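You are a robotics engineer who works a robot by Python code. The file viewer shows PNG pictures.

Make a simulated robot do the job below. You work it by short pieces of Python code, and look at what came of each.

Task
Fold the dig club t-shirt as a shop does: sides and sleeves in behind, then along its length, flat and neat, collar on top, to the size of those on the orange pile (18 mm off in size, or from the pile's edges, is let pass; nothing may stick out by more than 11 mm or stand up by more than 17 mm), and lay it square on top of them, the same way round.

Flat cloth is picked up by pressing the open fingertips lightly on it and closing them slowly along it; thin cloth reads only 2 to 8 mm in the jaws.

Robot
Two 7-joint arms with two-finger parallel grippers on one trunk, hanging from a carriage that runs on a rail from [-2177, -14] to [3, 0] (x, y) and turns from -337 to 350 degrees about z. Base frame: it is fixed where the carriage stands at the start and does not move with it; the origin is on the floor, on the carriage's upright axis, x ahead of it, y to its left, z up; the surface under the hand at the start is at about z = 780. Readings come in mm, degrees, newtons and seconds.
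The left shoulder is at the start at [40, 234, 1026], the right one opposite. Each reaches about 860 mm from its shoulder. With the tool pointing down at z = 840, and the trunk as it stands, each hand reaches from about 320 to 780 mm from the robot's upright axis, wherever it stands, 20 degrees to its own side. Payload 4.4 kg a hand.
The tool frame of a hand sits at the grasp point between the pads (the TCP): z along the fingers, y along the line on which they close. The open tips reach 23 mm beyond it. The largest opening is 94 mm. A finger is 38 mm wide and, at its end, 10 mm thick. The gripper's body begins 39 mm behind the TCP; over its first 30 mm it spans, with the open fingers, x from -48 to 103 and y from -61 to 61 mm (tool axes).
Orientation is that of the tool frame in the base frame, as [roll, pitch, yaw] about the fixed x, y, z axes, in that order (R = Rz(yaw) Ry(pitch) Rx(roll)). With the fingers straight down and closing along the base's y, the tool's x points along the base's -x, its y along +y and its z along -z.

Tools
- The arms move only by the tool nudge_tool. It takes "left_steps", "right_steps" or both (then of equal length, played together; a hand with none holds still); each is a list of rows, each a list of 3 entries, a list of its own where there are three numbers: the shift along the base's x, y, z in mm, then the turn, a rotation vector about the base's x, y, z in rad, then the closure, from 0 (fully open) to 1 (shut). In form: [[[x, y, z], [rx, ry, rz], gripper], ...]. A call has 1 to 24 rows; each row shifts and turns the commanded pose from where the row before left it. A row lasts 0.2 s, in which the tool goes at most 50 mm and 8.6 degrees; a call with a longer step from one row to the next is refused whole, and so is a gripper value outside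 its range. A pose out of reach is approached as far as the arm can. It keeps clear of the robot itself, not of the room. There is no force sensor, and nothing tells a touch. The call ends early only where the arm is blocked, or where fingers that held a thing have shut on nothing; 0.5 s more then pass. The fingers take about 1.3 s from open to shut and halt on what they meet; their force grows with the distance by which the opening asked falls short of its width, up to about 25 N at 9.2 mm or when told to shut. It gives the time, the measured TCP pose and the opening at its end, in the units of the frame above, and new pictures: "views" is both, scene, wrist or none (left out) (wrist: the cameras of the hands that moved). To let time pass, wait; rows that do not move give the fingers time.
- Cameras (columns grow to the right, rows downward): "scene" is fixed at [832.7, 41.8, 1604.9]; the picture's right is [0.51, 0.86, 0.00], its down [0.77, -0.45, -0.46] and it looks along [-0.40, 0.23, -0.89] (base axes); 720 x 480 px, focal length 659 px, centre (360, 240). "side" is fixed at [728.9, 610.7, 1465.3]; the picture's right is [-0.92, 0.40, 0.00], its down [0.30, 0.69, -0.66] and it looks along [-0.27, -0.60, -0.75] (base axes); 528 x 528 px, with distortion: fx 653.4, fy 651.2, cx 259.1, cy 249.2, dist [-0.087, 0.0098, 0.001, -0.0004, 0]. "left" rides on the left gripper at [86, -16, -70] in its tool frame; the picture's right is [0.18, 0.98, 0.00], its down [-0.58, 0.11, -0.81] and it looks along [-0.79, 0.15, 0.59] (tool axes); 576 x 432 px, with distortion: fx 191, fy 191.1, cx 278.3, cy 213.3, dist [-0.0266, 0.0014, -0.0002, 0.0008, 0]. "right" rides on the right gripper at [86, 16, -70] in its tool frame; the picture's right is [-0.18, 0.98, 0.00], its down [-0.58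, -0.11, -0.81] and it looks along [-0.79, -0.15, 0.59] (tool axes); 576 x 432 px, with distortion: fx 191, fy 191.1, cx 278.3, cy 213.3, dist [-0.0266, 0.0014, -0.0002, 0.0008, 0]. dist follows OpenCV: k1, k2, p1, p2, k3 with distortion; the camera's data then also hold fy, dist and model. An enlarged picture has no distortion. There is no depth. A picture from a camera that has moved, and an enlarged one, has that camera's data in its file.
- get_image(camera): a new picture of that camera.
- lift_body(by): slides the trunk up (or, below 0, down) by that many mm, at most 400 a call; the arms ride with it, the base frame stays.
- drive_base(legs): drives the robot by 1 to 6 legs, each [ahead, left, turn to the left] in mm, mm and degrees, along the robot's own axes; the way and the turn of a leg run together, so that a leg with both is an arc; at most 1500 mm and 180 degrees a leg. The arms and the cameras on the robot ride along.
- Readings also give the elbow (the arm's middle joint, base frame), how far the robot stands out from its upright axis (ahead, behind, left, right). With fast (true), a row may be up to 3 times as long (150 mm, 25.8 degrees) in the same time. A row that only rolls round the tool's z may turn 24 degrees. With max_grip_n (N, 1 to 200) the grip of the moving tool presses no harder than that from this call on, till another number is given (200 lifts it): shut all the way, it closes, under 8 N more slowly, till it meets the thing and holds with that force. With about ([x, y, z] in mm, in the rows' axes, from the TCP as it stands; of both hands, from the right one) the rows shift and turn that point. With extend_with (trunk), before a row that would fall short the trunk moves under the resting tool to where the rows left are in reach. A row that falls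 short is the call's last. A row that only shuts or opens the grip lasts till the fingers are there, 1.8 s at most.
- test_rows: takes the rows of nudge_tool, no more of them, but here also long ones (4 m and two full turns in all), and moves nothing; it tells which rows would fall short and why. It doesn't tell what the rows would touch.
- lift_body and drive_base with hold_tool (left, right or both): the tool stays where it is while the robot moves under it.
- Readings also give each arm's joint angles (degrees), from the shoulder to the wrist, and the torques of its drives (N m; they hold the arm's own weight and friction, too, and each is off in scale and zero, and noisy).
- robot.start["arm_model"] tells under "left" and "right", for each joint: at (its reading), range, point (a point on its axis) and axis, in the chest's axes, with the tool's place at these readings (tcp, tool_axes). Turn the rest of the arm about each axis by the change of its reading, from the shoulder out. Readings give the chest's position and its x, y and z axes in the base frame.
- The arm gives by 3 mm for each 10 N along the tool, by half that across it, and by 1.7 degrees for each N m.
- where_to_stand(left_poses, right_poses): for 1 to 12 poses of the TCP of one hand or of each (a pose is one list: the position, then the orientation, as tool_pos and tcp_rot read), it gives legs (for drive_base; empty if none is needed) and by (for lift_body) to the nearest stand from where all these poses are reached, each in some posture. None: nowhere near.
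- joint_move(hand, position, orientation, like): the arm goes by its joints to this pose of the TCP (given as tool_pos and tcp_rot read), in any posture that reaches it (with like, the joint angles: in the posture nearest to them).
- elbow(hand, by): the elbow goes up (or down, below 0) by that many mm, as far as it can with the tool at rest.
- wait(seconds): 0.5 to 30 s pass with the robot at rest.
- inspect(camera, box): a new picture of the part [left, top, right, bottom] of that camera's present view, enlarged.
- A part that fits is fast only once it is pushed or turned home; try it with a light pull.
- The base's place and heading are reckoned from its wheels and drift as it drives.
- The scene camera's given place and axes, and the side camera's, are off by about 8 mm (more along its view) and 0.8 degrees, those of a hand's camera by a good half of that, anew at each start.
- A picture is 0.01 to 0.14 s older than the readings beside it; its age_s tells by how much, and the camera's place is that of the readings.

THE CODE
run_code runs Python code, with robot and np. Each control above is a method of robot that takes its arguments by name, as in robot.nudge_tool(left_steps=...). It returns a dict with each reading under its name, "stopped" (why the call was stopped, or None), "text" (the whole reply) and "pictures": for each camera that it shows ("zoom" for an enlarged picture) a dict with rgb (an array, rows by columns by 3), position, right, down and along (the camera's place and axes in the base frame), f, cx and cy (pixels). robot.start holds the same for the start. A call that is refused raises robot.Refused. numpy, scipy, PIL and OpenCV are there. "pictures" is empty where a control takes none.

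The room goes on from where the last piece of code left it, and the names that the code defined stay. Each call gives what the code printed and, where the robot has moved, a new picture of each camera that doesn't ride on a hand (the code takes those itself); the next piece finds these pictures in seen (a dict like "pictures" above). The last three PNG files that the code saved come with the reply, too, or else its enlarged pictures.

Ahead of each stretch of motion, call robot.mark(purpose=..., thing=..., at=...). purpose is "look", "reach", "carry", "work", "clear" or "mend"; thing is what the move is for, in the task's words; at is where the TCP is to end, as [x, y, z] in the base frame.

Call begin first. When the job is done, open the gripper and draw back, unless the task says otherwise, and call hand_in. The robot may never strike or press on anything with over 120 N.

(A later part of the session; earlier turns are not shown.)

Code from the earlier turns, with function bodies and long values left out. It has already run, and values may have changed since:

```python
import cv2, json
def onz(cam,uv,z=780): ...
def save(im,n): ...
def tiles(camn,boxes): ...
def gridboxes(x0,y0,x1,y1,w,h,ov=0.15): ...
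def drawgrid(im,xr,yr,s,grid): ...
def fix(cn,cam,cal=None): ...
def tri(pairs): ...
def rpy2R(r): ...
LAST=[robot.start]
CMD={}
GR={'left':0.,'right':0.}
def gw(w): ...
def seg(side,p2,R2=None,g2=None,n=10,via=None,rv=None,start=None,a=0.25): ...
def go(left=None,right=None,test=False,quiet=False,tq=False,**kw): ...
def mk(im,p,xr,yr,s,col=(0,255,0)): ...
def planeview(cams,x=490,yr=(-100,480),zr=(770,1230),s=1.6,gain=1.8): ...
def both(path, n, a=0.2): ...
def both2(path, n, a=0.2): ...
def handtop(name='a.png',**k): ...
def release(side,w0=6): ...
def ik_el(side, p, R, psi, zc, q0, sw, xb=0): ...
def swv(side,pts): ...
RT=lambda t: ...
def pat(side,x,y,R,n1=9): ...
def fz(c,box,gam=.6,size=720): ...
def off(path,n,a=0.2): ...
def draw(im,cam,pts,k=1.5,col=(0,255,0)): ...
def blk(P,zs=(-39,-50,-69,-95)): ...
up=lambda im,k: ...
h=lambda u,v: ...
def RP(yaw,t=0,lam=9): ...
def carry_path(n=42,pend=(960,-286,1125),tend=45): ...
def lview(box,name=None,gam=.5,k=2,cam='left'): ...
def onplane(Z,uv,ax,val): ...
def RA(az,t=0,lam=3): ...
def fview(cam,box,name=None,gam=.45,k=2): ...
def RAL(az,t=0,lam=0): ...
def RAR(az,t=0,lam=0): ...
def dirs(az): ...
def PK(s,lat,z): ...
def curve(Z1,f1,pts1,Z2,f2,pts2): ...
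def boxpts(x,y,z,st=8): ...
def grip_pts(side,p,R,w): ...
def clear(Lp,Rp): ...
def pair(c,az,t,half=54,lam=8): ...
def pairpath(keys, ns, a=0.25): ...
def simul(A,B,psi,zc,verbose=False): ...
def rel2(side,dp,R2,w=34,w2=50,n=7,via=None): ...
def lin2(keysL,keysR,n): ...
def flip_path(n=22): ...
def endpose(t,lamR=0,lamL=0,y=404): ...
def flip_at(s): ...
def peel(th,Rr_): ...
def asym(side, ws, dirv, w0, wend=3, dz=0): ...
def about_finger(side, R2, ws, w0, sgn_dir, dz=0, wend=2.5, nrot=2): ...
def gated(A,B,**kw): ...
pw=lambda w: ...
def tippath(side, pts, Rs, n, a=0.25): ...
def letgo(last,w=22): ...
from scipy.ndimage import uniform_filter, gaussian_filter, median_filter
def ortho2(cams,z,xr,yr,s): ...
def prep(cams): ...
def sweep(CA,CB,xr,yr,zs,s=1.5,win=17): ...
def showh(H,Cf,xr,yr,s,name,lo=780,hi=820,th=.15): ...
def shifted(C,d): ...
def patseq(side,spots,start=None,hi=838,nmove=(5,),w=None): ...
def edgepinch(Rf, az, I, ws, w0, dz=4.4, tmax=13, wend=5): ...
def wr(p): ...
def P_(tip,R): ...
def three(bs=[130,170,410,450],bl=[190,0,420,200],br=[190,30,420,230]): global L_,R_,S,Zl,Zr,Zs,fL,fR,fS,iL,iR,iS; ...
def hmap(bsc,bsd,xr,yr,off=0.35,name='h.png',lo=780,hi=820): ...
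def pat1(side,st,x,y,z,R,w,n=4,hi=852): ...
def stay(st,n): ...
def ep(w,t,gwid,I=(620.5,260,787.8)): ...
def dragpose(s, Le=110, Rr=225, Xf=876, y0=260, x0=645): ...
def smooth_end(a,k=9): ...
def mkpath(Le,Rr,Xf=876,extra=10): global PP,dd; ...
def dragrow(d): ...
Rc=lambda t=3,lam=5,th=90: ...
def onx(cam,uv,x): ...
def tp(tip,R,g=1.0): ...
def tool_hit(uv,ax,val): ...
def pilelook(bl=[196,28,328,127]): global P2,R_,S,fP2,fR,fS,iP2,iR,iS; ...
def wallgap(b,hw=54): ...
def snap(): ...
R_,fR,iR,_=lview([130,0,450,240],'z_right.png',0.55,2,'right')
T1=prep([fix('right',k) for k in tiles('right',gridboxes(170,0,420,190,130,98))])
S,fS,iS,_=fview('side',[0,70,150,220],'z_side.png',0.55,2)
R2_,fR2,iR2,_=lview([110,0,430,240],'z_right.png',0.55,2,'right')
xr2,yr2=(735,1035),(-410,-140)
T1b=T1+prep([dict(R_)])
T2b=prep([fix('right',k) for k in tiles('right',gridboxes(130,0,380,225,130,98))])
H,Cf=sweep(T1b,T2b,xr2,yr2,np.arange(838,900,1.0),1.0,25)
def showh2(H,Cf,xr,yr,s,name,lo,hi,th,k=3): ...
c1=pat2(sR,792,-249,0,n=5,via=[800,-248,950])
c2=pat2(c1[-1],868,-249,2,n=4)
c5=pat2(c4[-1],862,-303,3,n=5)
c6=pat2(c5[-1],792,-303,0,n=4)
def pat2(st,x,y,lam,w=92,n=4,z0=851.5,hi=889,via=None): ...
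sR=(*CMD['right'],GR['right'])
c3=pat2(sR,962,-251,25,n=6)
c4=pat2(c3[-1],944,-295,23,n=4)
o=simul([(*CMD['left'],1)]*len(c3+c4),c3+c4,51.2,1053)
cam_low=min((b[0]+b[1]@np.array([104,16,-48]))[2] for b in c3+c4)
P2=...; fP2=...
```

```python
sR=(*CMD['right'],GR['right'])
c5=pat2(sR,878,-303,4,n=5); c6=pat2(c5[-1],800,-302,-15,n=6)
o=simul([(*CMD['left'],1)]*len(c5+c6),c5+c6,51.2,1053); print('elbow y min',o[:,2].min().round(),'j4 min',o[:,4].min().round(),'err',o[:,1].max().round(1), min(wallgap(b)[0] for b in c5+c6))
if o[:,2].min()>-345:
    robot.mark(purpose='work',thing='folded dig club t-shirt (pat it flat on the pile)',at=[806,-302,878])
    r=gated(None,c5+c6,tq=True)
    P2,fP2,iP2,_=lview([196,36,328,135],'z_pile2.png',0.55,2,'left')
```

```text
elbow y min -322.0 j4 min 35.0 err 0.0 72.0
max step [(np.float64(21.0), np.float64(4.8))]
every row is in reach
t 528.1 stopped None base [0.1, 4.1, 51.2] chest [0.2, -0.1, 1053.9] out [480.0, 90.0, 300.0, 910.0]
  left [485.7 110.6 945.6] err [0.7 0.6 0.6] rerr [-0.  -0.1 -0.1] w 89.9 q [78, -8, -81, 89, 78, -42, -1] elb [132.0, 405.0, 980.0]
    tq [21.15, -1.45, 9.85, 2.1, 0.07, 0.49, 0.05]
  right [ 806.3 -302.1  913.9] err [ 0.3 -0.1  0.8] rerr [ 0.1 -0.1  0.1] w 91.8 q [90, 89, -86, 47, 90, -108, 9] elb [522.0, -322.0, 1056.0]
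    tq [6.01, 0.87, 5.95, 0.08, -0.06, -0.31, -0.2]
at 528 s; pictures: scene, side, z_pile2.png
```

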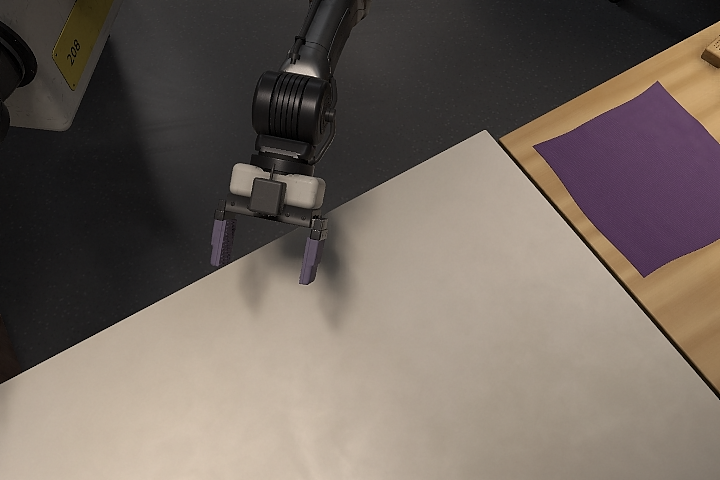

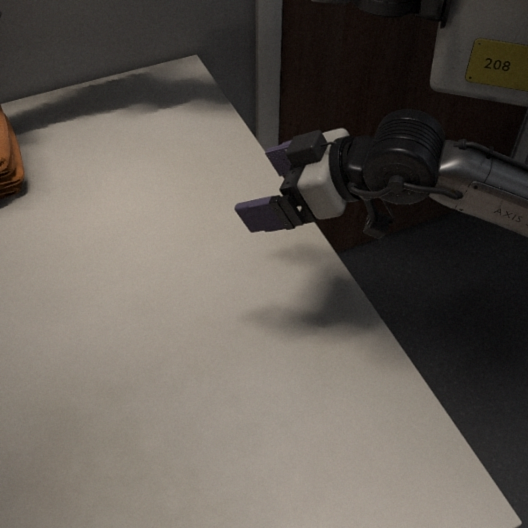

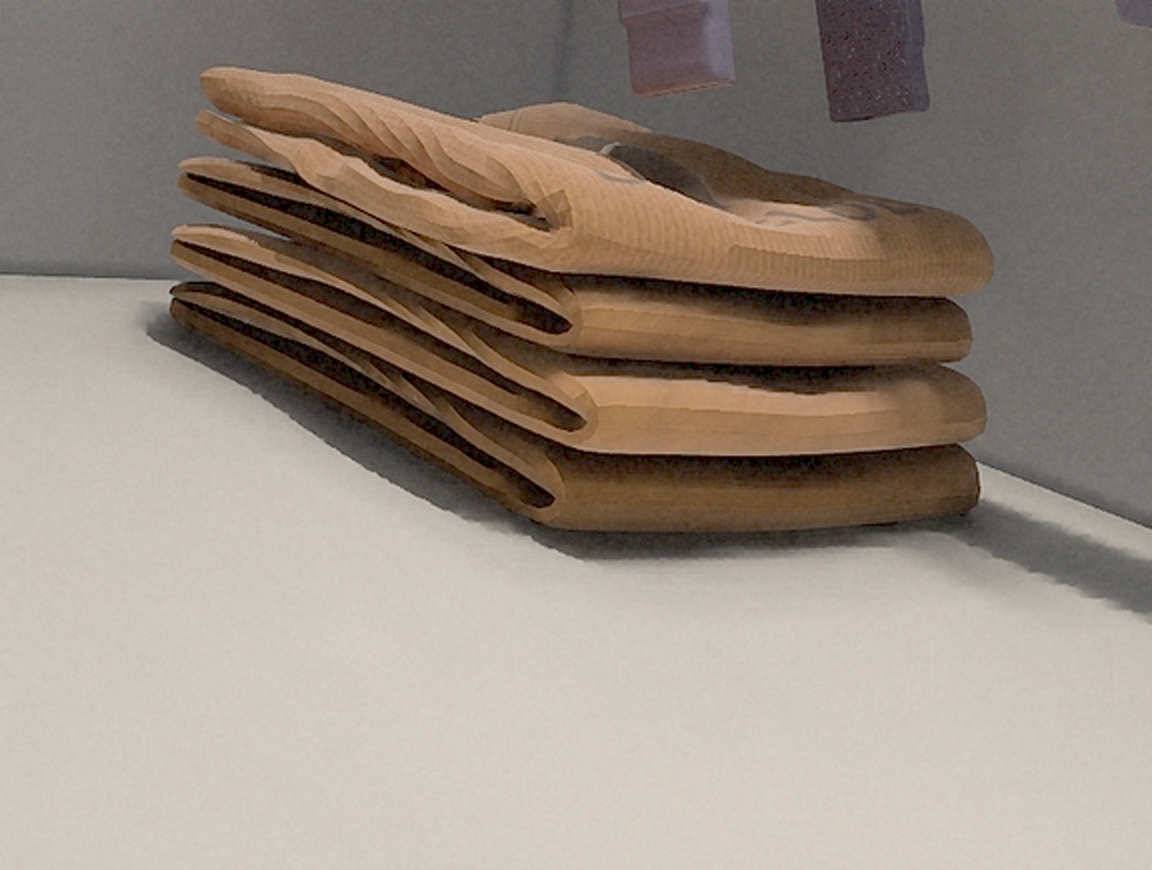

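```python
robot.mark(purpose='clear',thing='folded dig club t-shirt on the orange pile',at=[840,-235,985])
B=seg('right',[840,-298,985],Rc(-3,0),n=6)
o=simul([(*CMD['left'],1)]*len(B),B,51.2,1053); print(o[:,2].min().round())
r=gated(None,B)
R_,fR,iR,_=lview([130,0,450,240],'z_right1.png',0.55,2,'right')
T1=prep([fix('right',k) for k in tiles('right',gridboxes(160,0,440,230,110,83))])
B=seg('right',[840,-242,985],Rc(-3,0),n=5)
r=gated(None,B)
R2_,fR2,iR2,_=lview([110,0,430,240],'z_right2.png',0.55,2,'right')
T2=prep([fix('right',k) for k in tiles('right',gridboxes(120,0,400,230,110,83))])
H,Cf=sweep(T1,T2,xr2,yr2,np.arange(840,892,1.0),1.0,21)
def showh2(H,Cf,xr,yr,s,name,lo,hi,th,k=3):
    im=cv2.applyColorMap(np.clip((median_filter(H,7)-lo)/(hi-lo)*255,0,255).astype(np.uint8),cv2.COLORMAP_TURBO)[...,::-1].copy(); im[Cf<th]=60
    im=cv2.resize(im,None,fx=k,fy=k,interpolation=cv2.INTER_NEAREST); im=drawgrid(im,xr,yr,s*k,50)
    for i,z in enumerate(range(lo,hi+1,5)):
        c=cv2.applyColorMap(np.uint8([[(z-lo)/(hi-lo)*255]]),cv2.COLORMAP_TURBO)[0,0,::-1]
        cv2.rectangle(im,(40+i*50,im.shape[0]-22),(88+i*50,im.shape[0]),[int(v) for v in c],-1); cv2.putText(im,str(z),(46+i*50,im.shape[0]-6),0,.5,(255,255,255) if i in(0,1,8) else (0,0,0),1)
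    save(im,name)
showh2(H,Cf,xr2,yr2,1.0,'h.png',845,885,.12)
```

```text
-322.0
max step [(np.float64(16.0), np.float64(3.1))]
every row is in reach
t 529.7 stopped None base [0.1, 4.1, 51.2] chest [0.1, -0.1, 1053.9] out [480.0, 90.0, 300.0, 900.0]
  left [485.5 110.6 945.5] err [0.5 0.6 0.5] rerr [-0.1 -0.1 -0.1] w 89.9 q [78, -8, -81, 89, 78, -42, -1] elb [132.0, 405.0, 980.0]
  right [ 840.4 -298.6  985.8] err [ 0.4 -0.6  0.8] rerr [0.2 0.1 0.2] w 91.8 q [98, 88, -77, 49, 73, -106, 9] elb [525.0, -317.0, 1067.0]
max step [(np.float64(13.7), np.float64(0.0))]
every row is in reach
t 531.1 stopped None base [0.1, 4.1, 51.2] chest [-0.0, 0.0, 1053.9] out [480.0, 90.0, 300.0, 860.0]
  left [485.5 110.7 945.6] err [0.5 0.7 0.6] rerr [-0.  -0.1 -0.1] w 89.9 q [78, -8, -81, 89, 78, -42, -1] elb [132.0, 405.0, 980.0]
  right [ 840.3 -241.2  985.5] err [0.3 0.8 0.5] rerr [0.2 0.1 0.2] w 91.8 q [95, 86, -77, 55, 77, -106, 18] elb [532.0, -305.0, 1066.0]
at 531 s; pictures: scene, side, z_right1.png, z_right2.png, h.png
```

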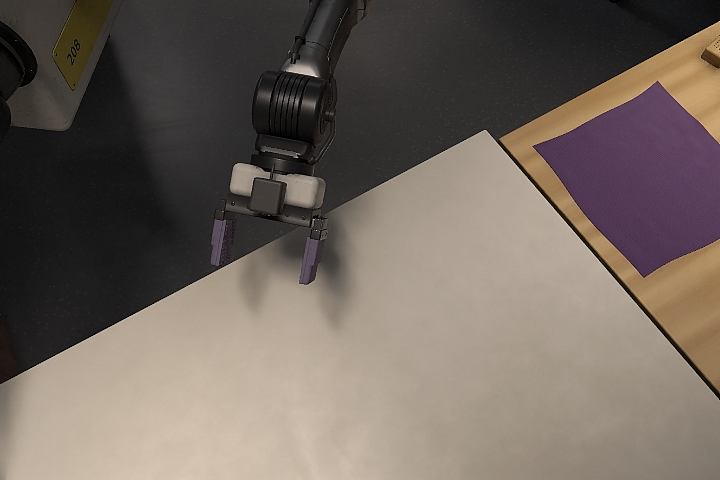

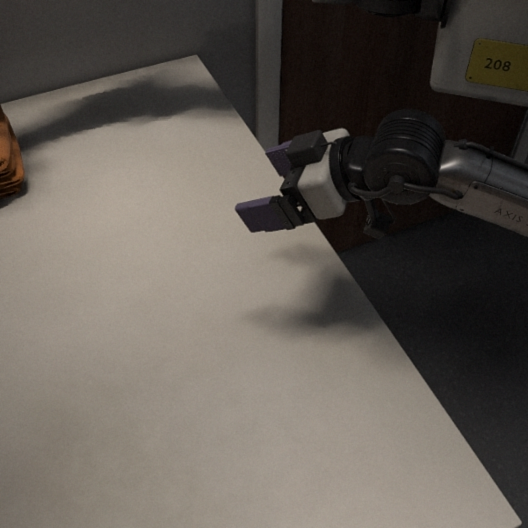

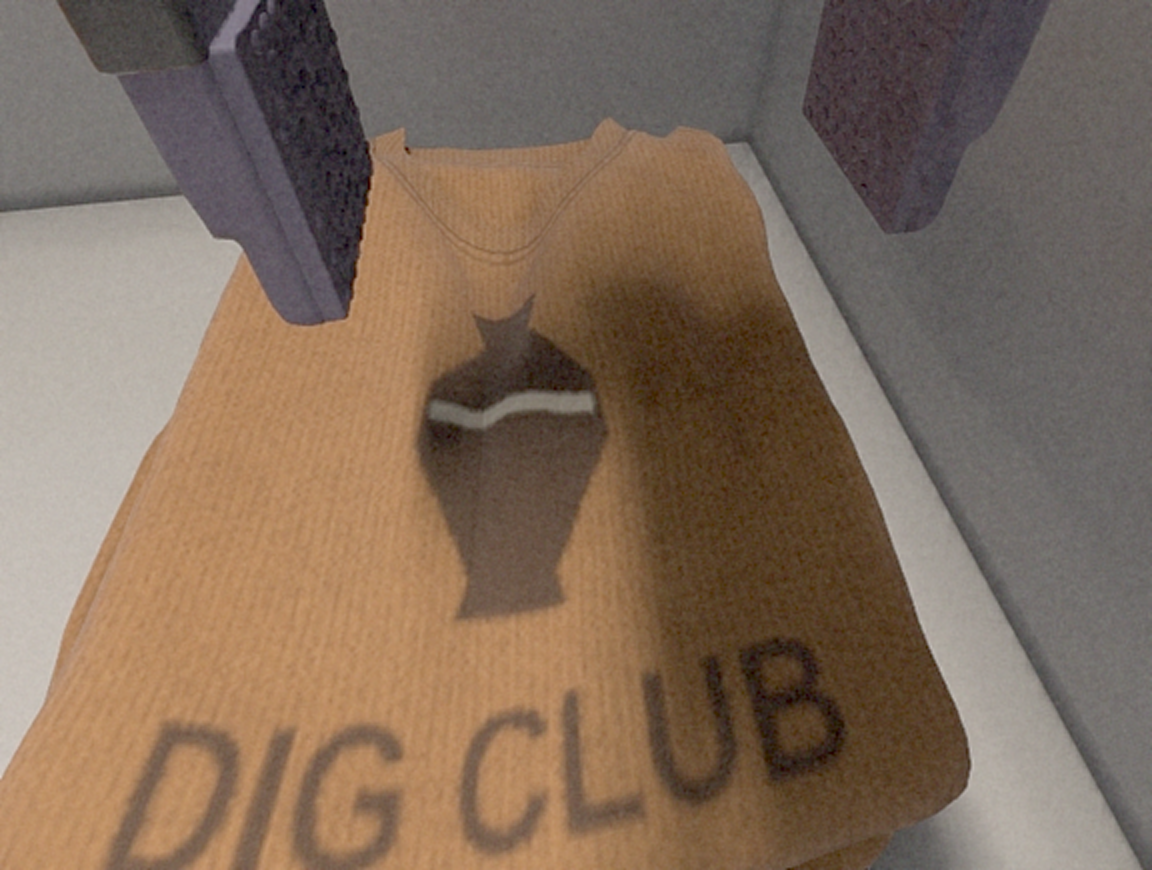

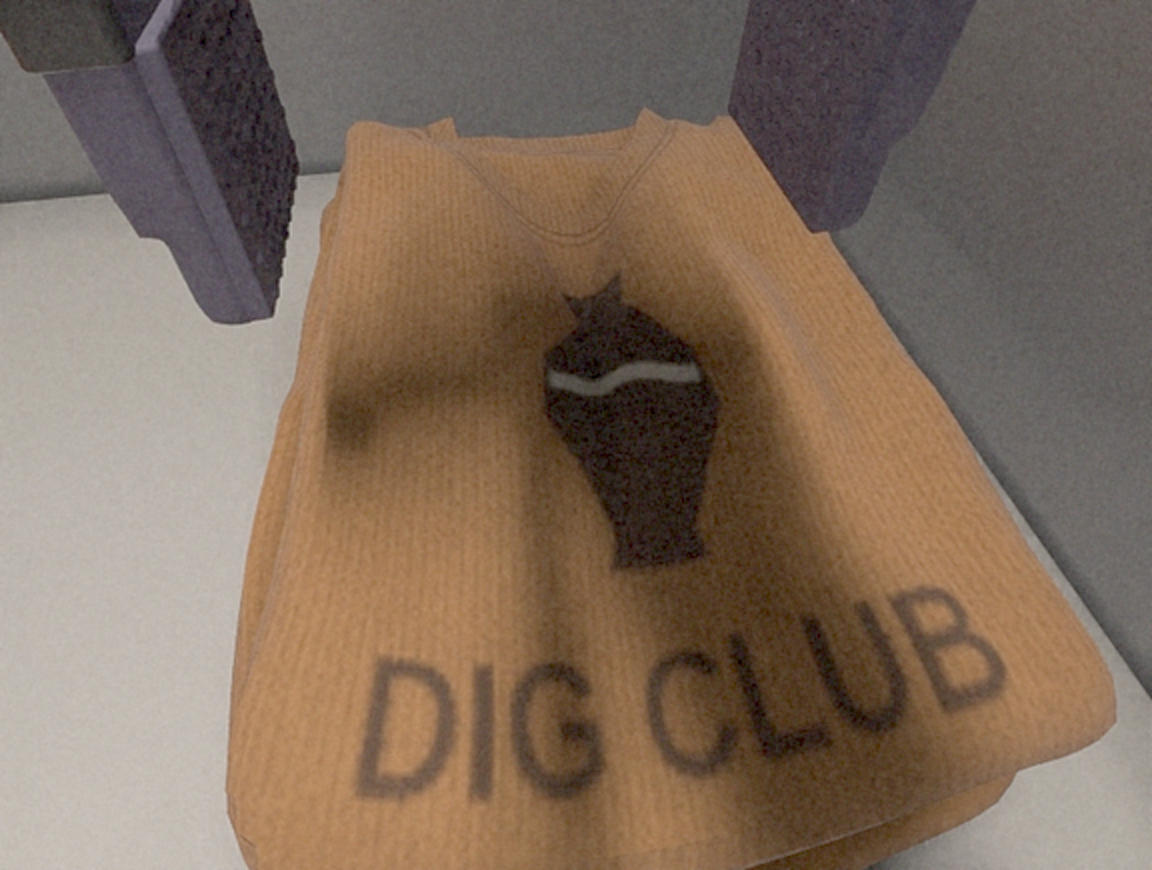

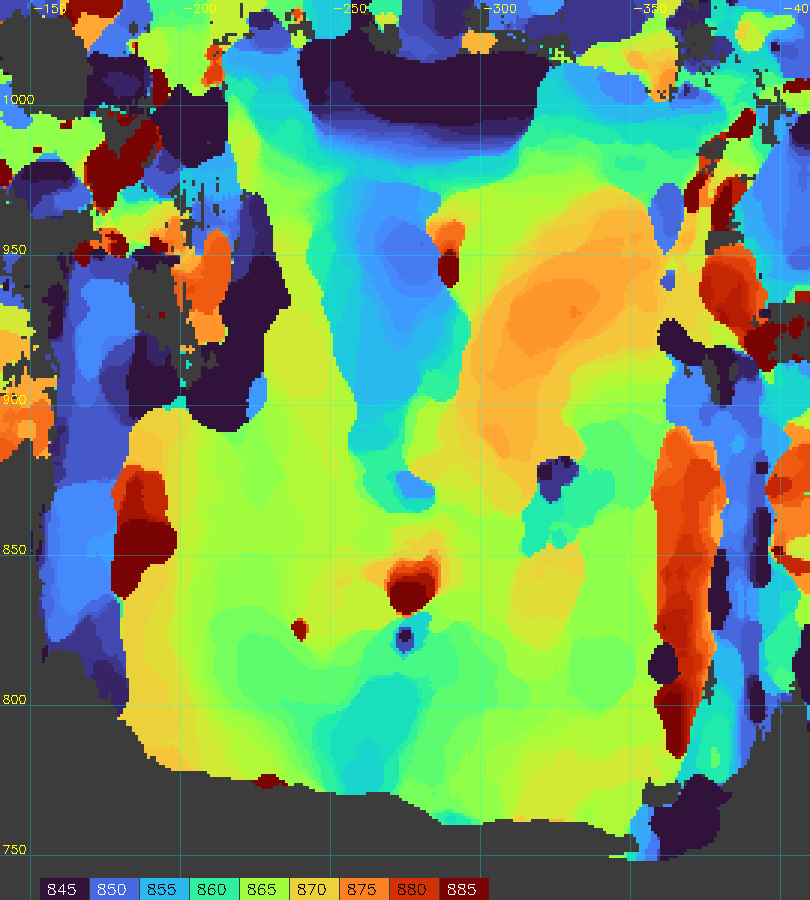

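```python
print('left edge, two views'); curve(R_,fR,[(50,690),(65,630),(110,530),(160,435),(178,400),(215,320),(240,260)],R2_,fR2,[(228,810),(232,720),(238,620),(250,530),(280,415),(296,380),(303,320),(322,235),(322,210),(340,180)])
print('right edge, two views'); curve(R_,fR,[(968,770),(950,690),(915,600),(860,460),(810,360),(770,255)],R2_,fR2,[(1115,720),(1110,670),(1050,565),(1000,490),(940,400),(890,325),(830,235)])
for nm,a,b in [('L neck',(404,128),(452,117)),('R neck',(610,118),(645,108)),('R shoulder in',(680,126),(722,116))]:
    X,e=tri([(R_,fR(*a)),(R2_,fR2(*b))]); print(nm,X.round(),e)
P2,fP2,iP2,im=lview([196,36,328,135],None,0.55,2,'left')
im=im.copy()
for y in (-370,-325):
    for x in (780,830,880,930,975):
        for z,c in ((870,(0,255,0)),(880,(255,0,0))):
            u=iP2((x,y,z)); cv2.circle(im,(int(u[0]),int(u[1])),3,c if y==-370 else (c[0],c[1],255),-1)
save(im,'z_pile2.png')
print('L shoulder',tri([(R2_,fR2(349,128)),(P2,fP2(200,77))]))
Zr3=lview([280,60,420,225],'z_right3.png',0.5,2,'right')
```

```text
left edge, two views
(50, 690) [237. 634.] [ 817. -166.  847.] [0.0, 0.0]
(65, 630) [243. 581.] [ 826. -166.  852.] [0.2, 0.2]
(110, 530) [261. 489.] [ 849. -167.  850.] [0.1, 0.1]
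(160, 435) [286. 402.] [ 874. -171.  850.] [0.1, 0.1]
(178, 400) [297. 371.] [ 883. -174.  852.] [0.1, 0.1]
(215, 320) [308. 296.] [ 917. -173.  846.] [0.4, 0.4]
(240, 260) [321. 241.] [ 942. -176.  849.] [0.1, 0.1]
right edge, two views
(968, 770) [1114.  706.] [ 765. -368.  858.] [0.0, 0.0]
(950, 690) [1089.  632.] [ 777. -368.  865.] [0.0, 0.0]
(915, 600) [1043.  554.] [ 793. -369.  867.] [0.2, 0.2]
(860, 460) [957. 426.] [ 828. -374.  861.] [0.1, 0.1]
(810, 360) [897. 336.] [ 856. -369.  869.] [0.3, 0.3]
(770, 255) [830. 235.] [ 905. -376.  861.] [0.5, 0.5]
L neck [1007. -233.  856.] [0.0, 0.0]
R neck [1006. -332.  853.] [0.0, 0.0]
R shoulder in [ 978. -359.  867.] [0.2, 0.2]
L shoulder (array([ 993.97707102, -186.56218148,  863.25984065]), [1.0, 1.0])
at 531 s; pictures: z_pile2.png, z_right3.png
```

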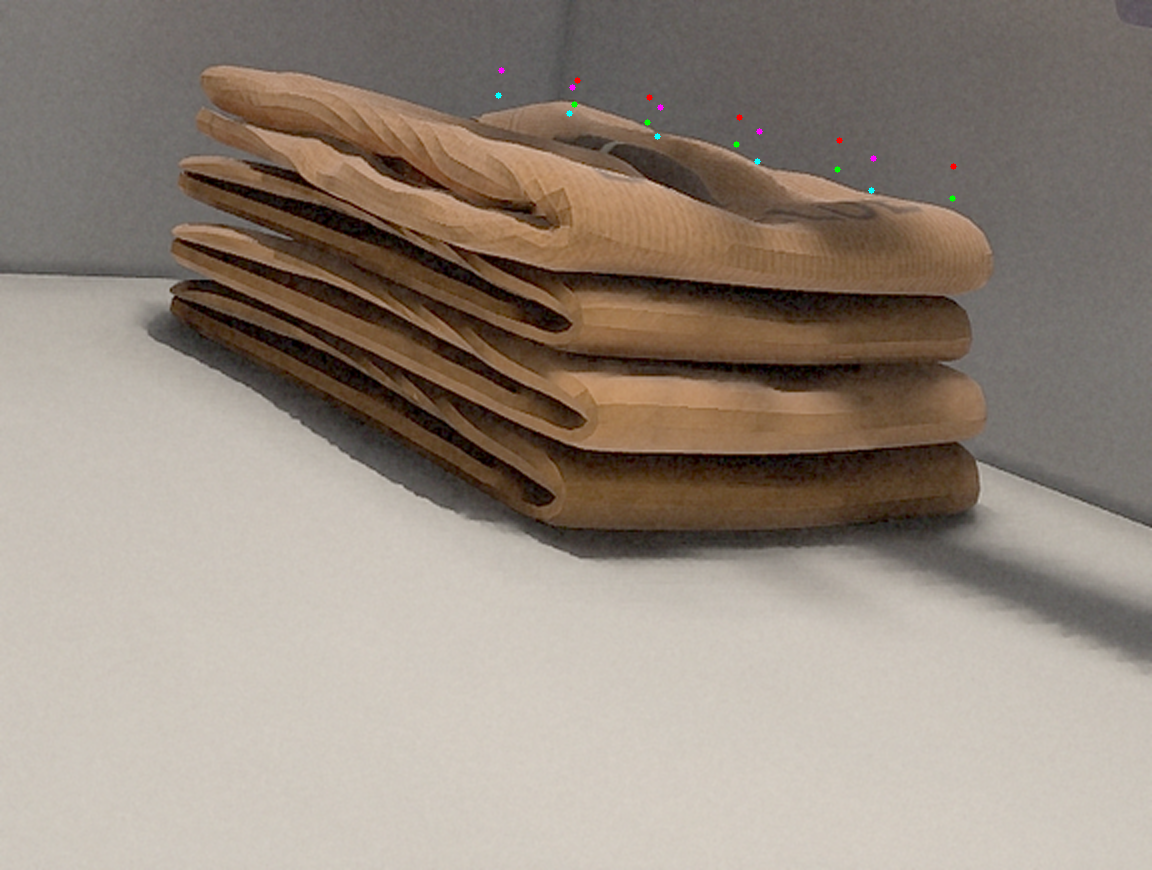

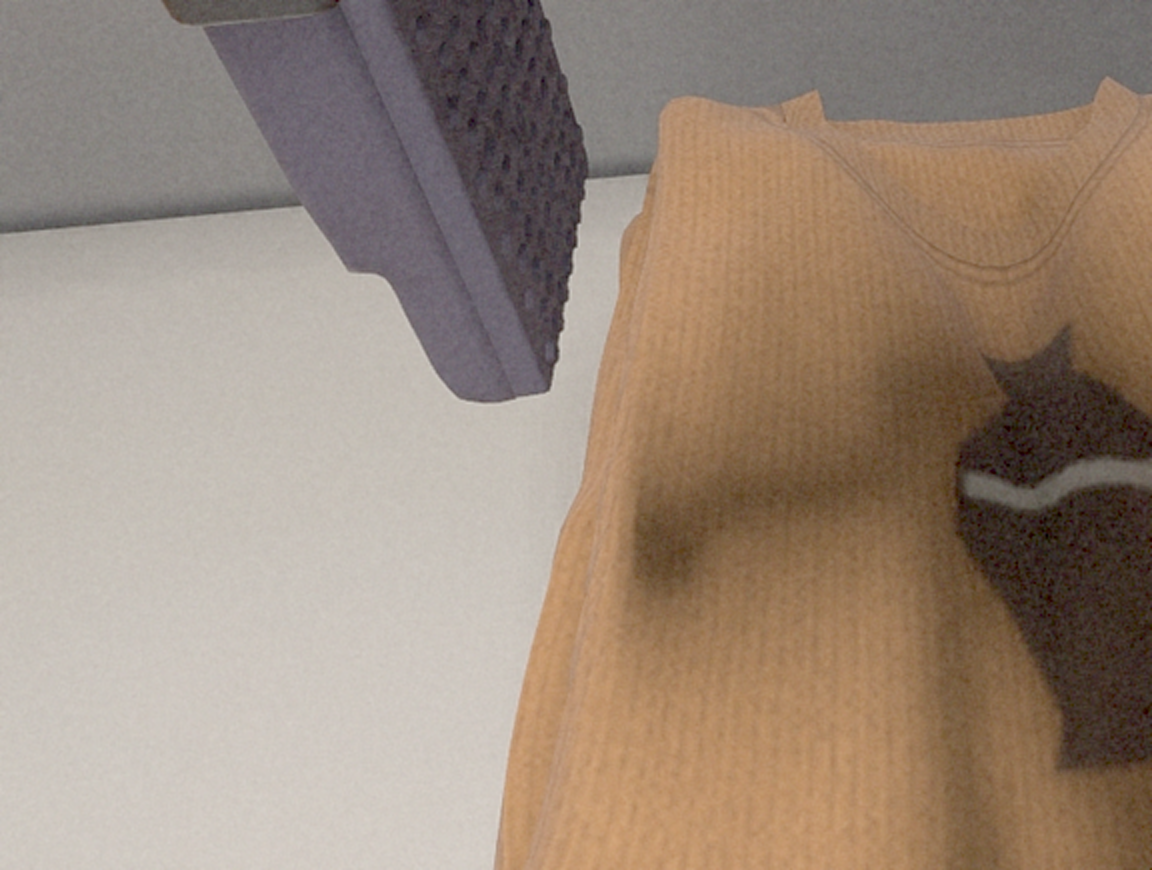

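```python
robot.mark(purpose='clear',thing='folded dig club t-shirt on the orange pile',at=[840,-160,980])
B=seg('right',[840,-160,980],Rc(-3,0),n=6)
r=gated(None,B)
R3_,fR3,iR3,im3=lview([100,0,420,240],'z_right3.png',0.55,2,'right')
print(R3_['position'])
```

```text
max step [(np.float64(16.5), np.float64(0.0))]
every row is in reach
t 532.7 stopped None base [0.1, 4.1, 51.2] chest [-0.0, -0.1, 1053.9] out [480.0, 90.0, 300.0, 810.0]
  left [485.4 110.6 945.5] err [0.4 0.6 0.5] rerr [-0.1 -0.1 -0.1] w 89.9 q [78, -8, -81, 89, 78, -42, -1] elb [132.0, 405.0, 980.0]
  right [ 840.3 -159.8  979.9] err [ 0.3  0.2 -0.1] rerr [0.2 0.1 0.1] w 91.8 q [92, 81, -76, 59, 79, -106, 28] elb [548.0, -276.0, 1065.0]
[ 753.31305895 -139.79965431 1048.98908938]
at 533 s; pictures: scene, side, z_right3.png
```

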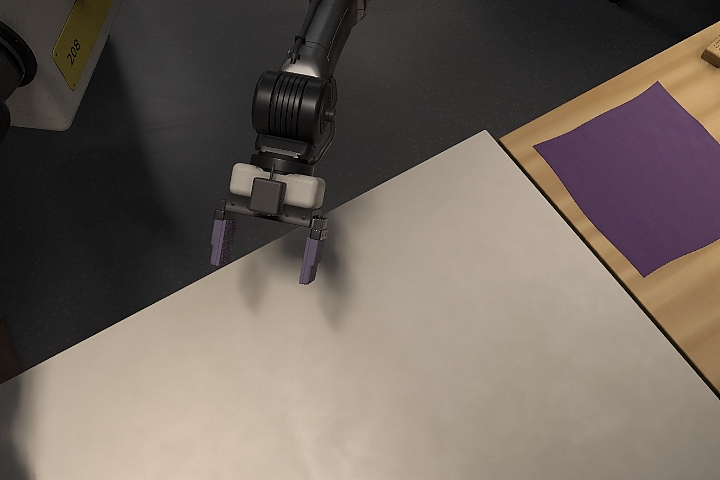

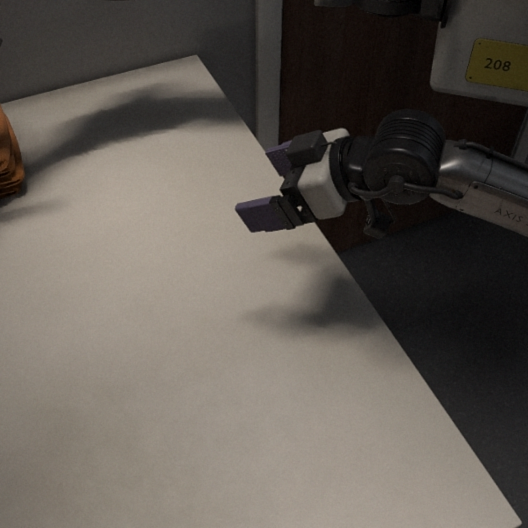

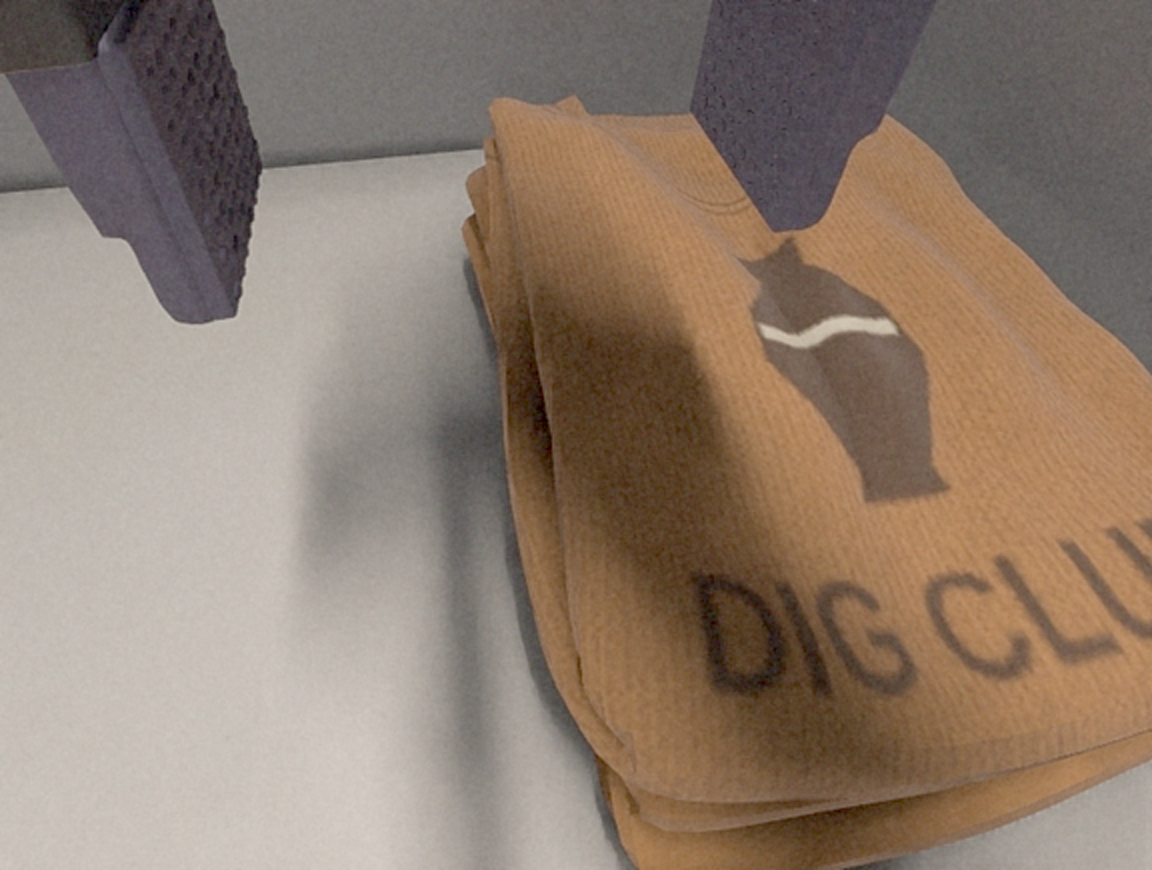

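```python
for nm,z,pts in [('lower',850,[(486,145),(490,240),(500,345),(505,450),(520,560),(545,660),(580,735),(625,785)]),('upper',862,[(490,105),(505,170),(525,270),(548,420),(562,520),(577,640),(600,720)]),('pile top',833,[(467,185),(475,215),(625,790)]),('pile mid',812,[(462,228),(490,320),(600,780),(612,820)])]:
    print(nm,[onz(R3_,fR3(*uv),z)[0][:2].round().tolist() for uv in pts])
Z4=lview([225,10,335,220],'z_right4.png',0.45,2,'right')
Z5=lview([262,68,322,113],'z_left5.png',0.5,2,'left')
```

```text
lower [[981.0, -183.0], [924.0, -175.0], [878.0, -171.0], [844.0, -166.0], [816.0, -165.0], [795.0, -167.0], [781.0, -172.0], [772.0, -179.0]]
upper [[996.0, -187.0], [951.0, -186.0], [899.0, -183.0], [845.0, -179.0], [819.0, -176.0], [795.0, -173.0], [781.0, -174.0]]
pile top [[974.0, -173.0], [954.0, -174.0], [773.0, -182.0]]
pile mid [[966.0, -170.0], [914.0, -175.0], [777.0, -180.0], [770.0, -181.0]]
at 533 s; pictures: z_right4.png, z_left5.png
```

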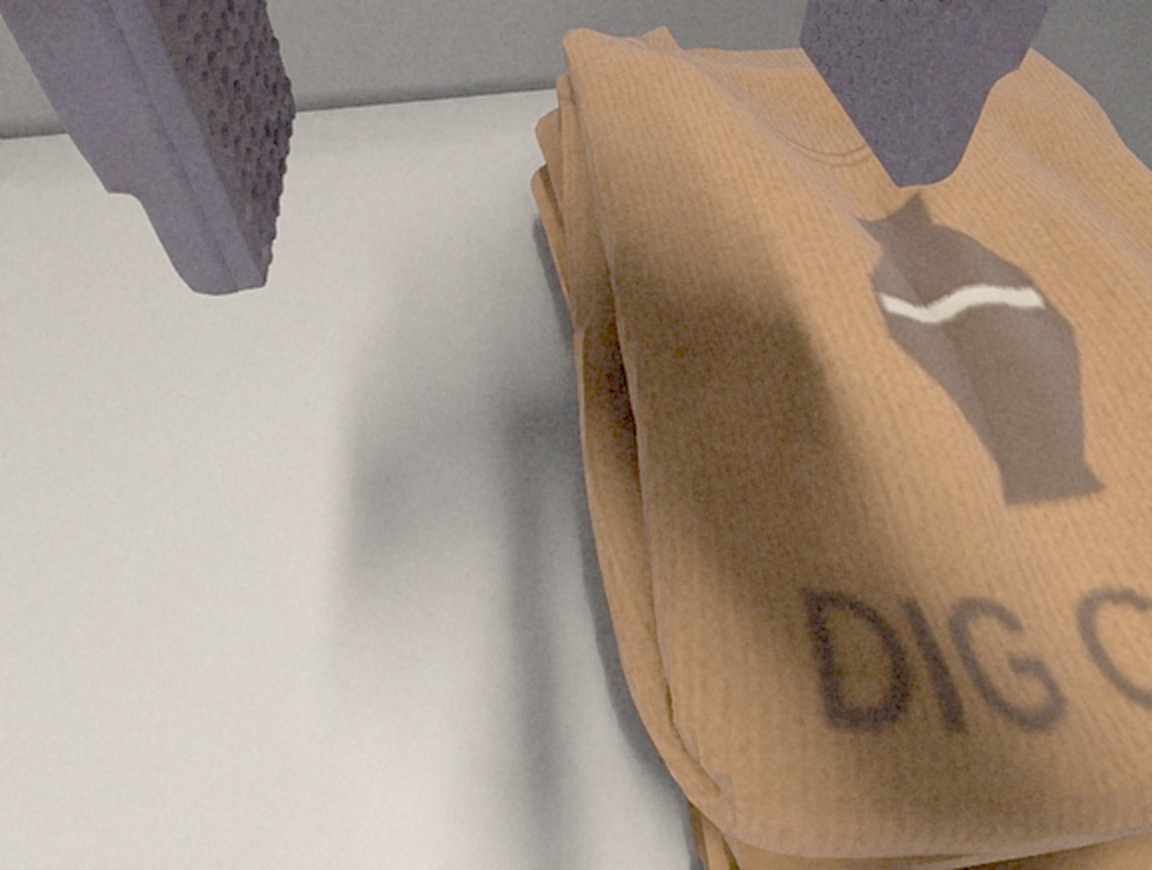

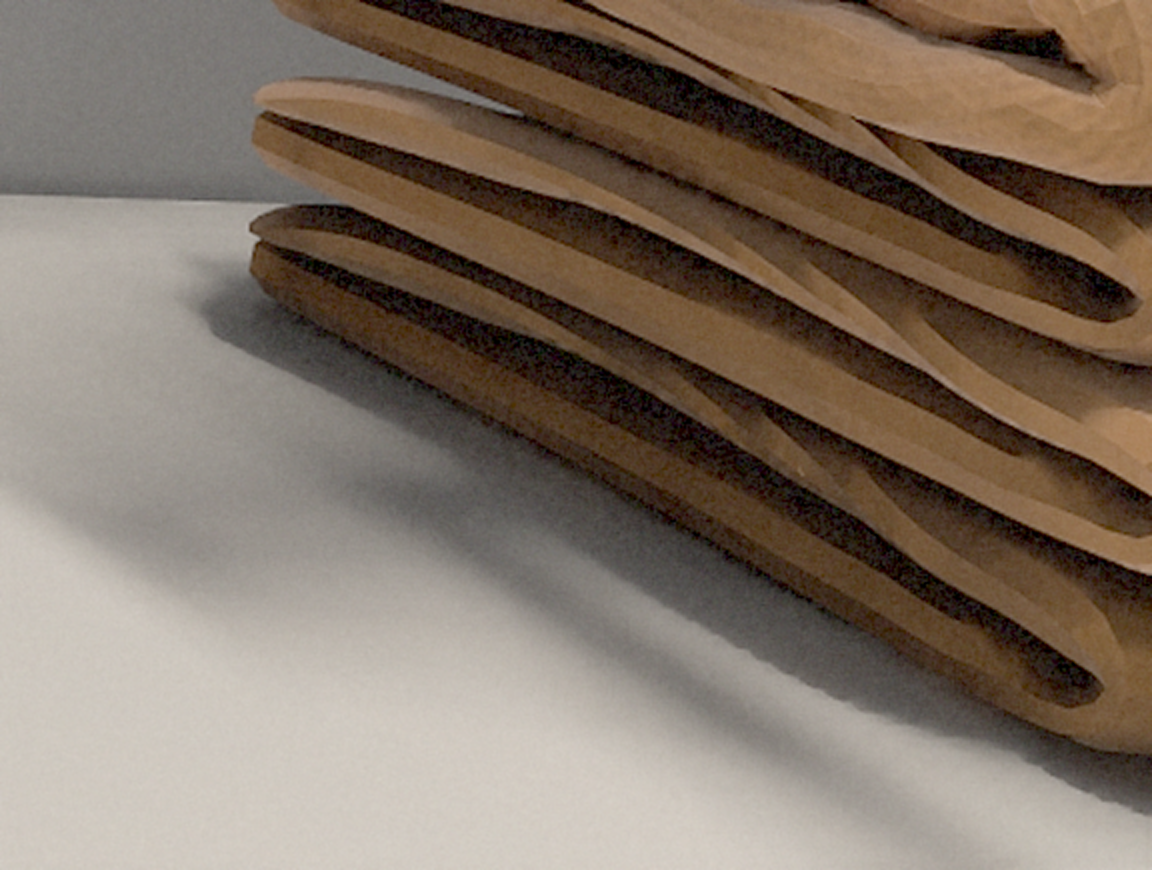

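```python
Rq=Rc(-10,0); yq=Rq[:,1]*np.sign(Rq[1,1])
def qp(x,y,z): return (np.array([x,y,z],float)+yq*55.5-Rq[:,2]*23,Rq,gw(92))
B=seg('right',qp(826,-152,839)[0],Rq,n=9,via=qp(828,-140,900)[0],a=.3)
B+=[qp(826,y,839) for y in (-158,-165,-171,-177,-181,-182)]
for b in B[:9]: print((b[0]+b[1]@np.array([0,-55.5,23])).round(),end=' ')
o=simul([(*CMD['left'],1)]*len(B),B,51.2,1053); print(o[:,2].min().round(),o[:,1].max().round(1))
robot.mark(purpose='work',thing='folded dig club t-shirt (tuck in its left edge)',at=[float(v) for v in B[-1][0].round()])
r=gated(None,B,tq=True)
P2,fP2,iP2,_=lview([196,36,328,135],'z_pile2.png',0.55,2,'left')
R4_,fR4,iR4,_=lview([20,0,400,285],'z_right4.png',0.5,2,'right')
```

```text
[ 839. -210.  954.] [ 837. -196.  941.] [ 834. -179.  924.] [ 832. -167.  907.] [ 830. -158.  889.] [ 828. -152.  873.] [ 827. -150.  856.] [ 826. -151.  844.] [ 826. -152.  839.] -274.0 0.0
max step [(np.float64(25.1), np.float64(1.0))]
every row is in reach
t 536.0 stopped None base [0.1, 4.1, 51.2] chest [-0.0, 0.1, 1054.1] out [500.0, 90.0, 300.0, 770.0]
  left [485.4 110.9 945.5] err [0.4 0.9 0.5] rerr [-0.  -0.1 -0. ] w 89.9 q [78, -8, -81, 89, 78, -42, -1] elb [132.0, 405.0, 980.0]
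    tq [21.46, -2.33, 9.65, 1.95, 0.02, 0.64, -0.01]
  right [ 826.4 -122.5  852.2] err [0.4 0.8 0.2] rerr [ 0.1 -0.1  0. ] w 91.5 q [80, 80, -85, 66, 82, -91, 38] elb [551.0, -269.0, 1040.0]
    tq [11.39, 5.77, 7.69, -0.28, -0.42, -0.11, -0.13]
at 536 s; pictures: scene, side, z_pile2.png, z_right4.png
```

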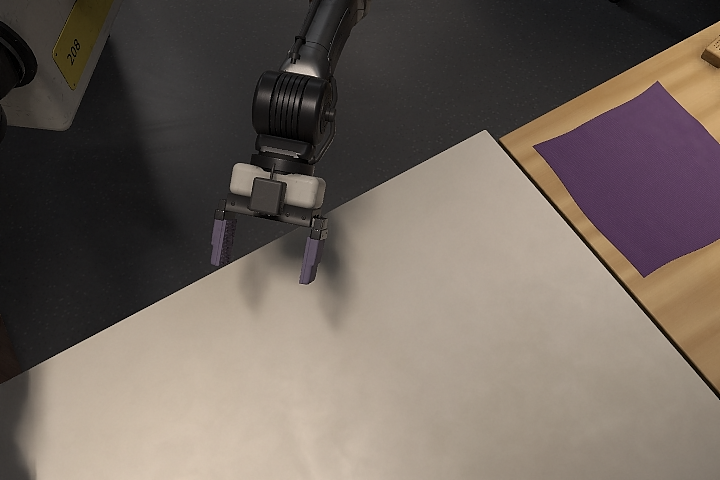

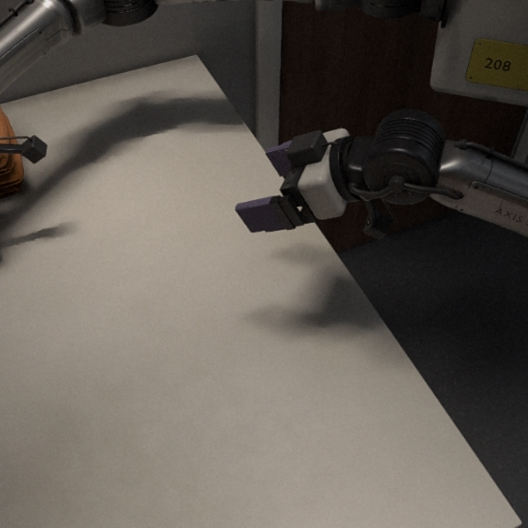

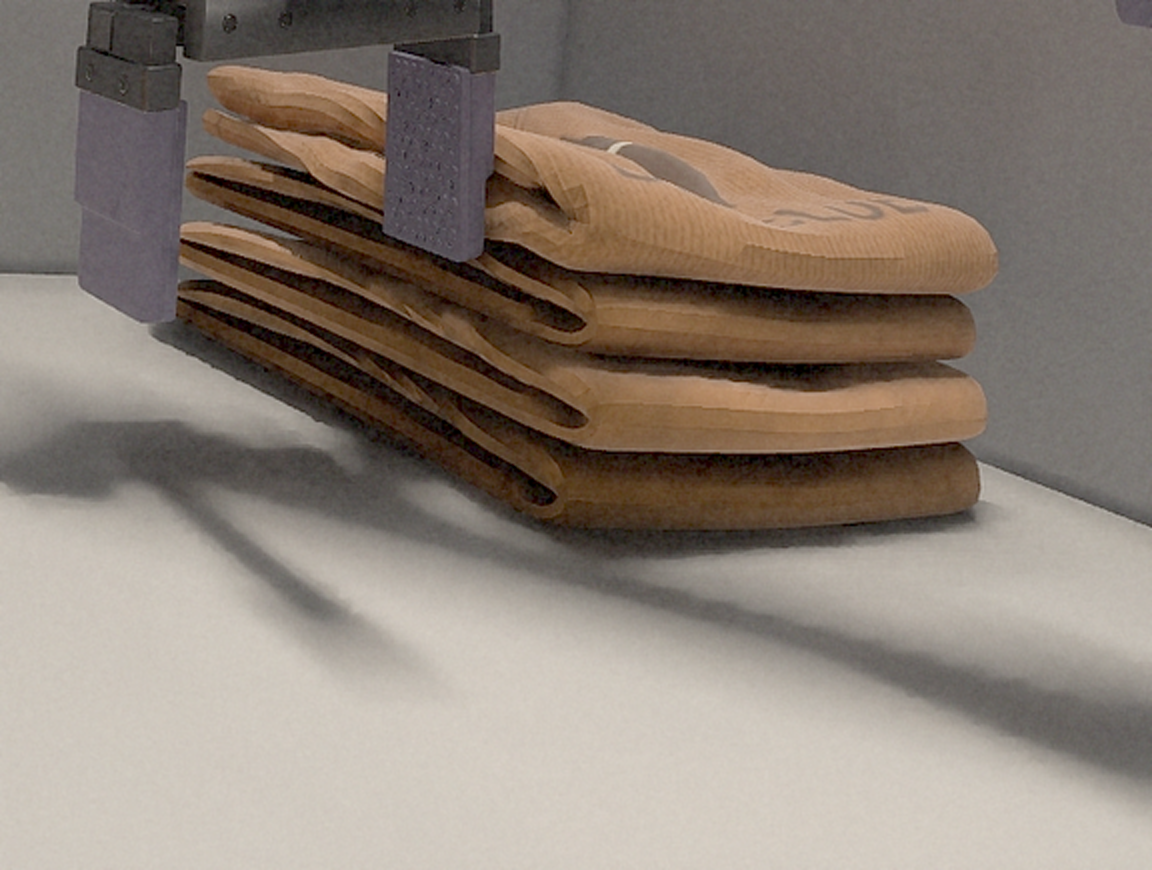

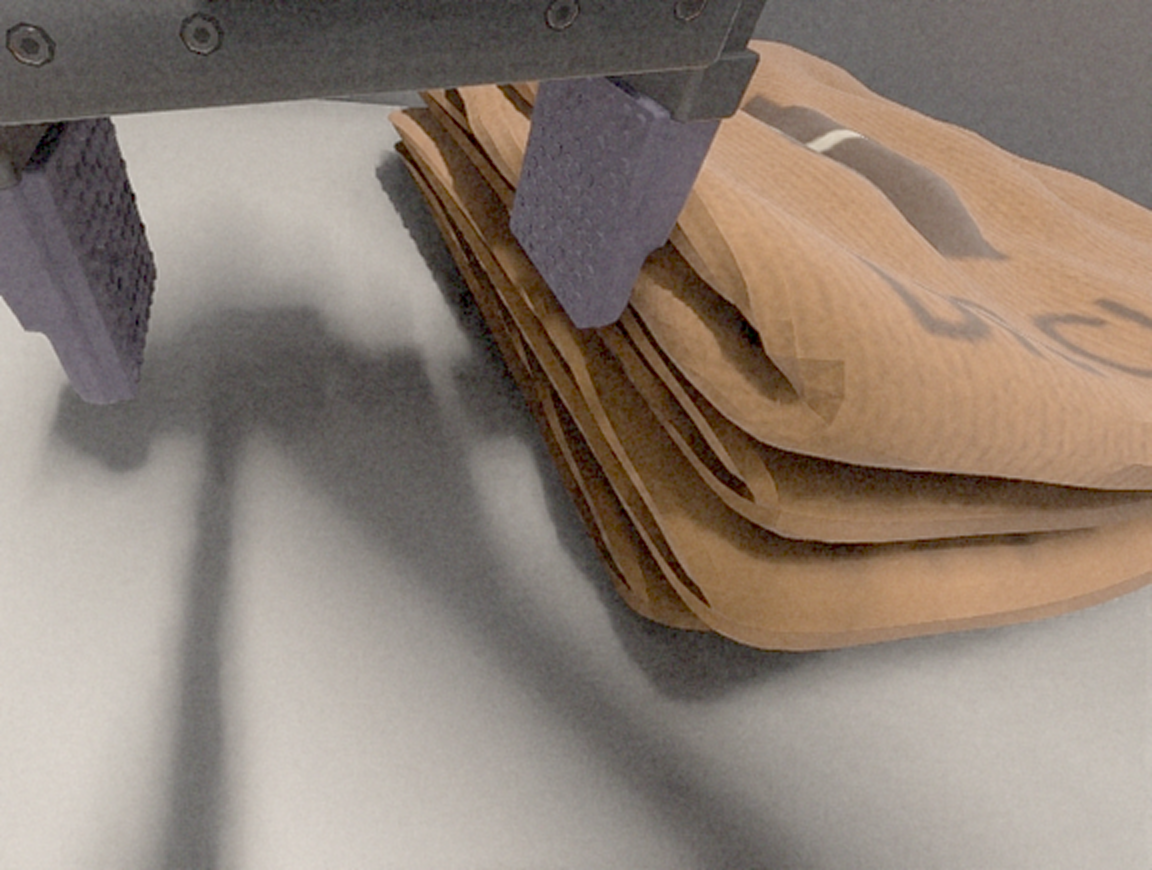

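```python
print(CMD, GR)
print(qp(826,-182,839))
print(LAST[0]['text'][:1500])
```

```text
{'left': (array([485., 110., 945.]), array([[-0.38119202,  0.69465837,  0.61003475],
       [ 0.36811285,  0.7193398 , -0.58910371],
       [-0.8480481 ,  0.        , -0.52991926]])), 'right': (array([ 826.        , -123.34926162,  852.01310446]), array([[-1.        ,  0.        , -0.        ],
       [ 0.        ,  0.98480775, -0.17364818],
       [-0.        , -0.17364818, -0.98480775]]))} {'left': np.float64(0.04255319148936165), 'right': 0.021276595744680882}
(array([ 826.        , -123.34926162,  852.01310446]), array([[-1.        ,  0.        , -0.        ],
       [ 0.        ,  0.98480775, -0.17364818],
       [-0.        , -0.17364818, -0.98480775]]), 0.021276595744680882)
t: 536.0
left_tool_pos: [485.4, 110.9, 945.5]
left_tcp_rot: [179.9, 58.1, 135.9]
left_gripper_width: 89.9
left_joint angles: [77.5, -8.1, -80.9, 88.7, 78.0, -42.2, -1.0]
left_joint torques: [21.46, -2.33, 9.65, 1.95, 0.02, 0.64, -0.01]
left_elbow: [132.0, 405.0, 980.0]
right_tool_pos: [826.4, -122.5, 852.2]
right_tcp_rot: [-170.1, 0.1, 180.0]
right_gripper_width: 91.5
right_joint angles: [80.3, 79.8, -85.2, 66.5, 82.5, -90.9, 38.1]
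right_joint torques: [11.39, 5.77, 7.69, -0.28, -0.42, -0.11, -0.13]
right_elbow: [551.0, -269.0, 1040.0]
right joints allow a turn about the tool's z of: [130.0, -210.0]
trunk travel left (down, up): [-191.0, 579.0]
robot x, y, heading: [0.1, 4.1, 51.2]
stands out: [500.0, 90.0, 300.0, 770.0]
chest position: [-0.0, 0.1, 1054.1]
chest axes: [[0.6267, 0.7792, 0.0001], [-0.7792, 0.6267, 0.0001], [0.0, -0.0001, 1.0]]
at 536 s; pictures: none, as the robot has not moved
```

```python
B=[qp(826,y,z) for y,z in ((-178,839),(-169,840),(-157,846))]
B+=seg('right',(835,-150,985),Rc(-3,0),gw(92),n=7,via=(826,-85,930),start=B[-1],a=.3)
A=[(*CMD['left'],GR['left'])]*len(B)
print(simul(A,B,51.2,1054).round(1))
print([b[0].round() for b in B])
t=go(None,B,test=True)
```

```text
[[   0.     0.  -266.7   88.8   66.5]
 [   0.     0.  -261.4   88.8   66.4]
 [   0.     0.  -254.4   88.8   66.3]
 [   0.     0.  -254.8   88.8   66.4]
 [   0.     0.  -256.4   88.8   66.5]
 [   0.     0.  -259.5   88.8   66.2]
 [   0.     0.  -263.7   88.8   65.4]
 [   0.     0.  -268.8   88.8   64. ]
 [   0.     0.  -273.5   88.8   62.3]
 [   0.     0.  -275.6   88.8   61.3]]
[array([ 826., -119.,  852.]), array([ 826., -110.,  853.]), array([826., -98., 859.]), array([826., -97., 869.]), array([826., -96., 890.]), array([ 828., -101.,  914.]), array([ 829., -110.,  937.]), array([ 831., -124.,  959.]), array([ 834., -141.,  977.]), array([ 835., -150.,  985.])]
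max step [(np.float64(26.3), np.float64(1.3))]
every row is in reach
at 536 s; pictures: scene, side
```

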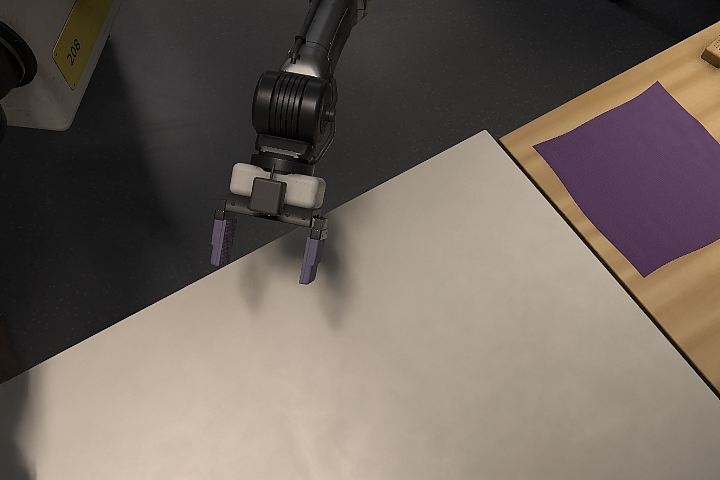

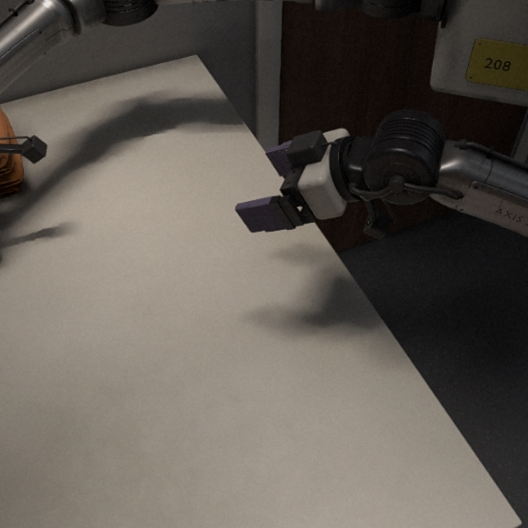

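```python
robot.mark(purpose='clear',thing='dig club t-shirt',at=[835,-150,985])
r=go(None,B)
Zr,fr,ir,imr=lview([100,0,420,240],'r1.png',0.55,2,'right')
Zl,fl,il,iml=lview([196,36,328,135],'l1.png',0.55,2,'left')
```

```text
t 538.5 stopped None base [0.1, 4.1, 51.2] chest [0.1, 0.1, 1054.1] out [480.0, 90.0, 300.0, 800.0]
  left [485.6 110.9 945.6] err [0.6 0.9 0.6] rerr [-0.  -0.1 -0. ] w 89.9 q [78, -8, -81, 89, 78, -42, -1] elb [132.0, 405.0, 980.0]
  right [ 834.9 -149.7  985.7] err [-0.1  0.3  0.7] rerr [0.2 0.3 0.2] w 91.8 q [92, 81, -75, 61, 79, -107, 30] elb [548.0, -275.0, 1066.0]
at 538 s; pictures: scene, side, r1.png, l1.png
```

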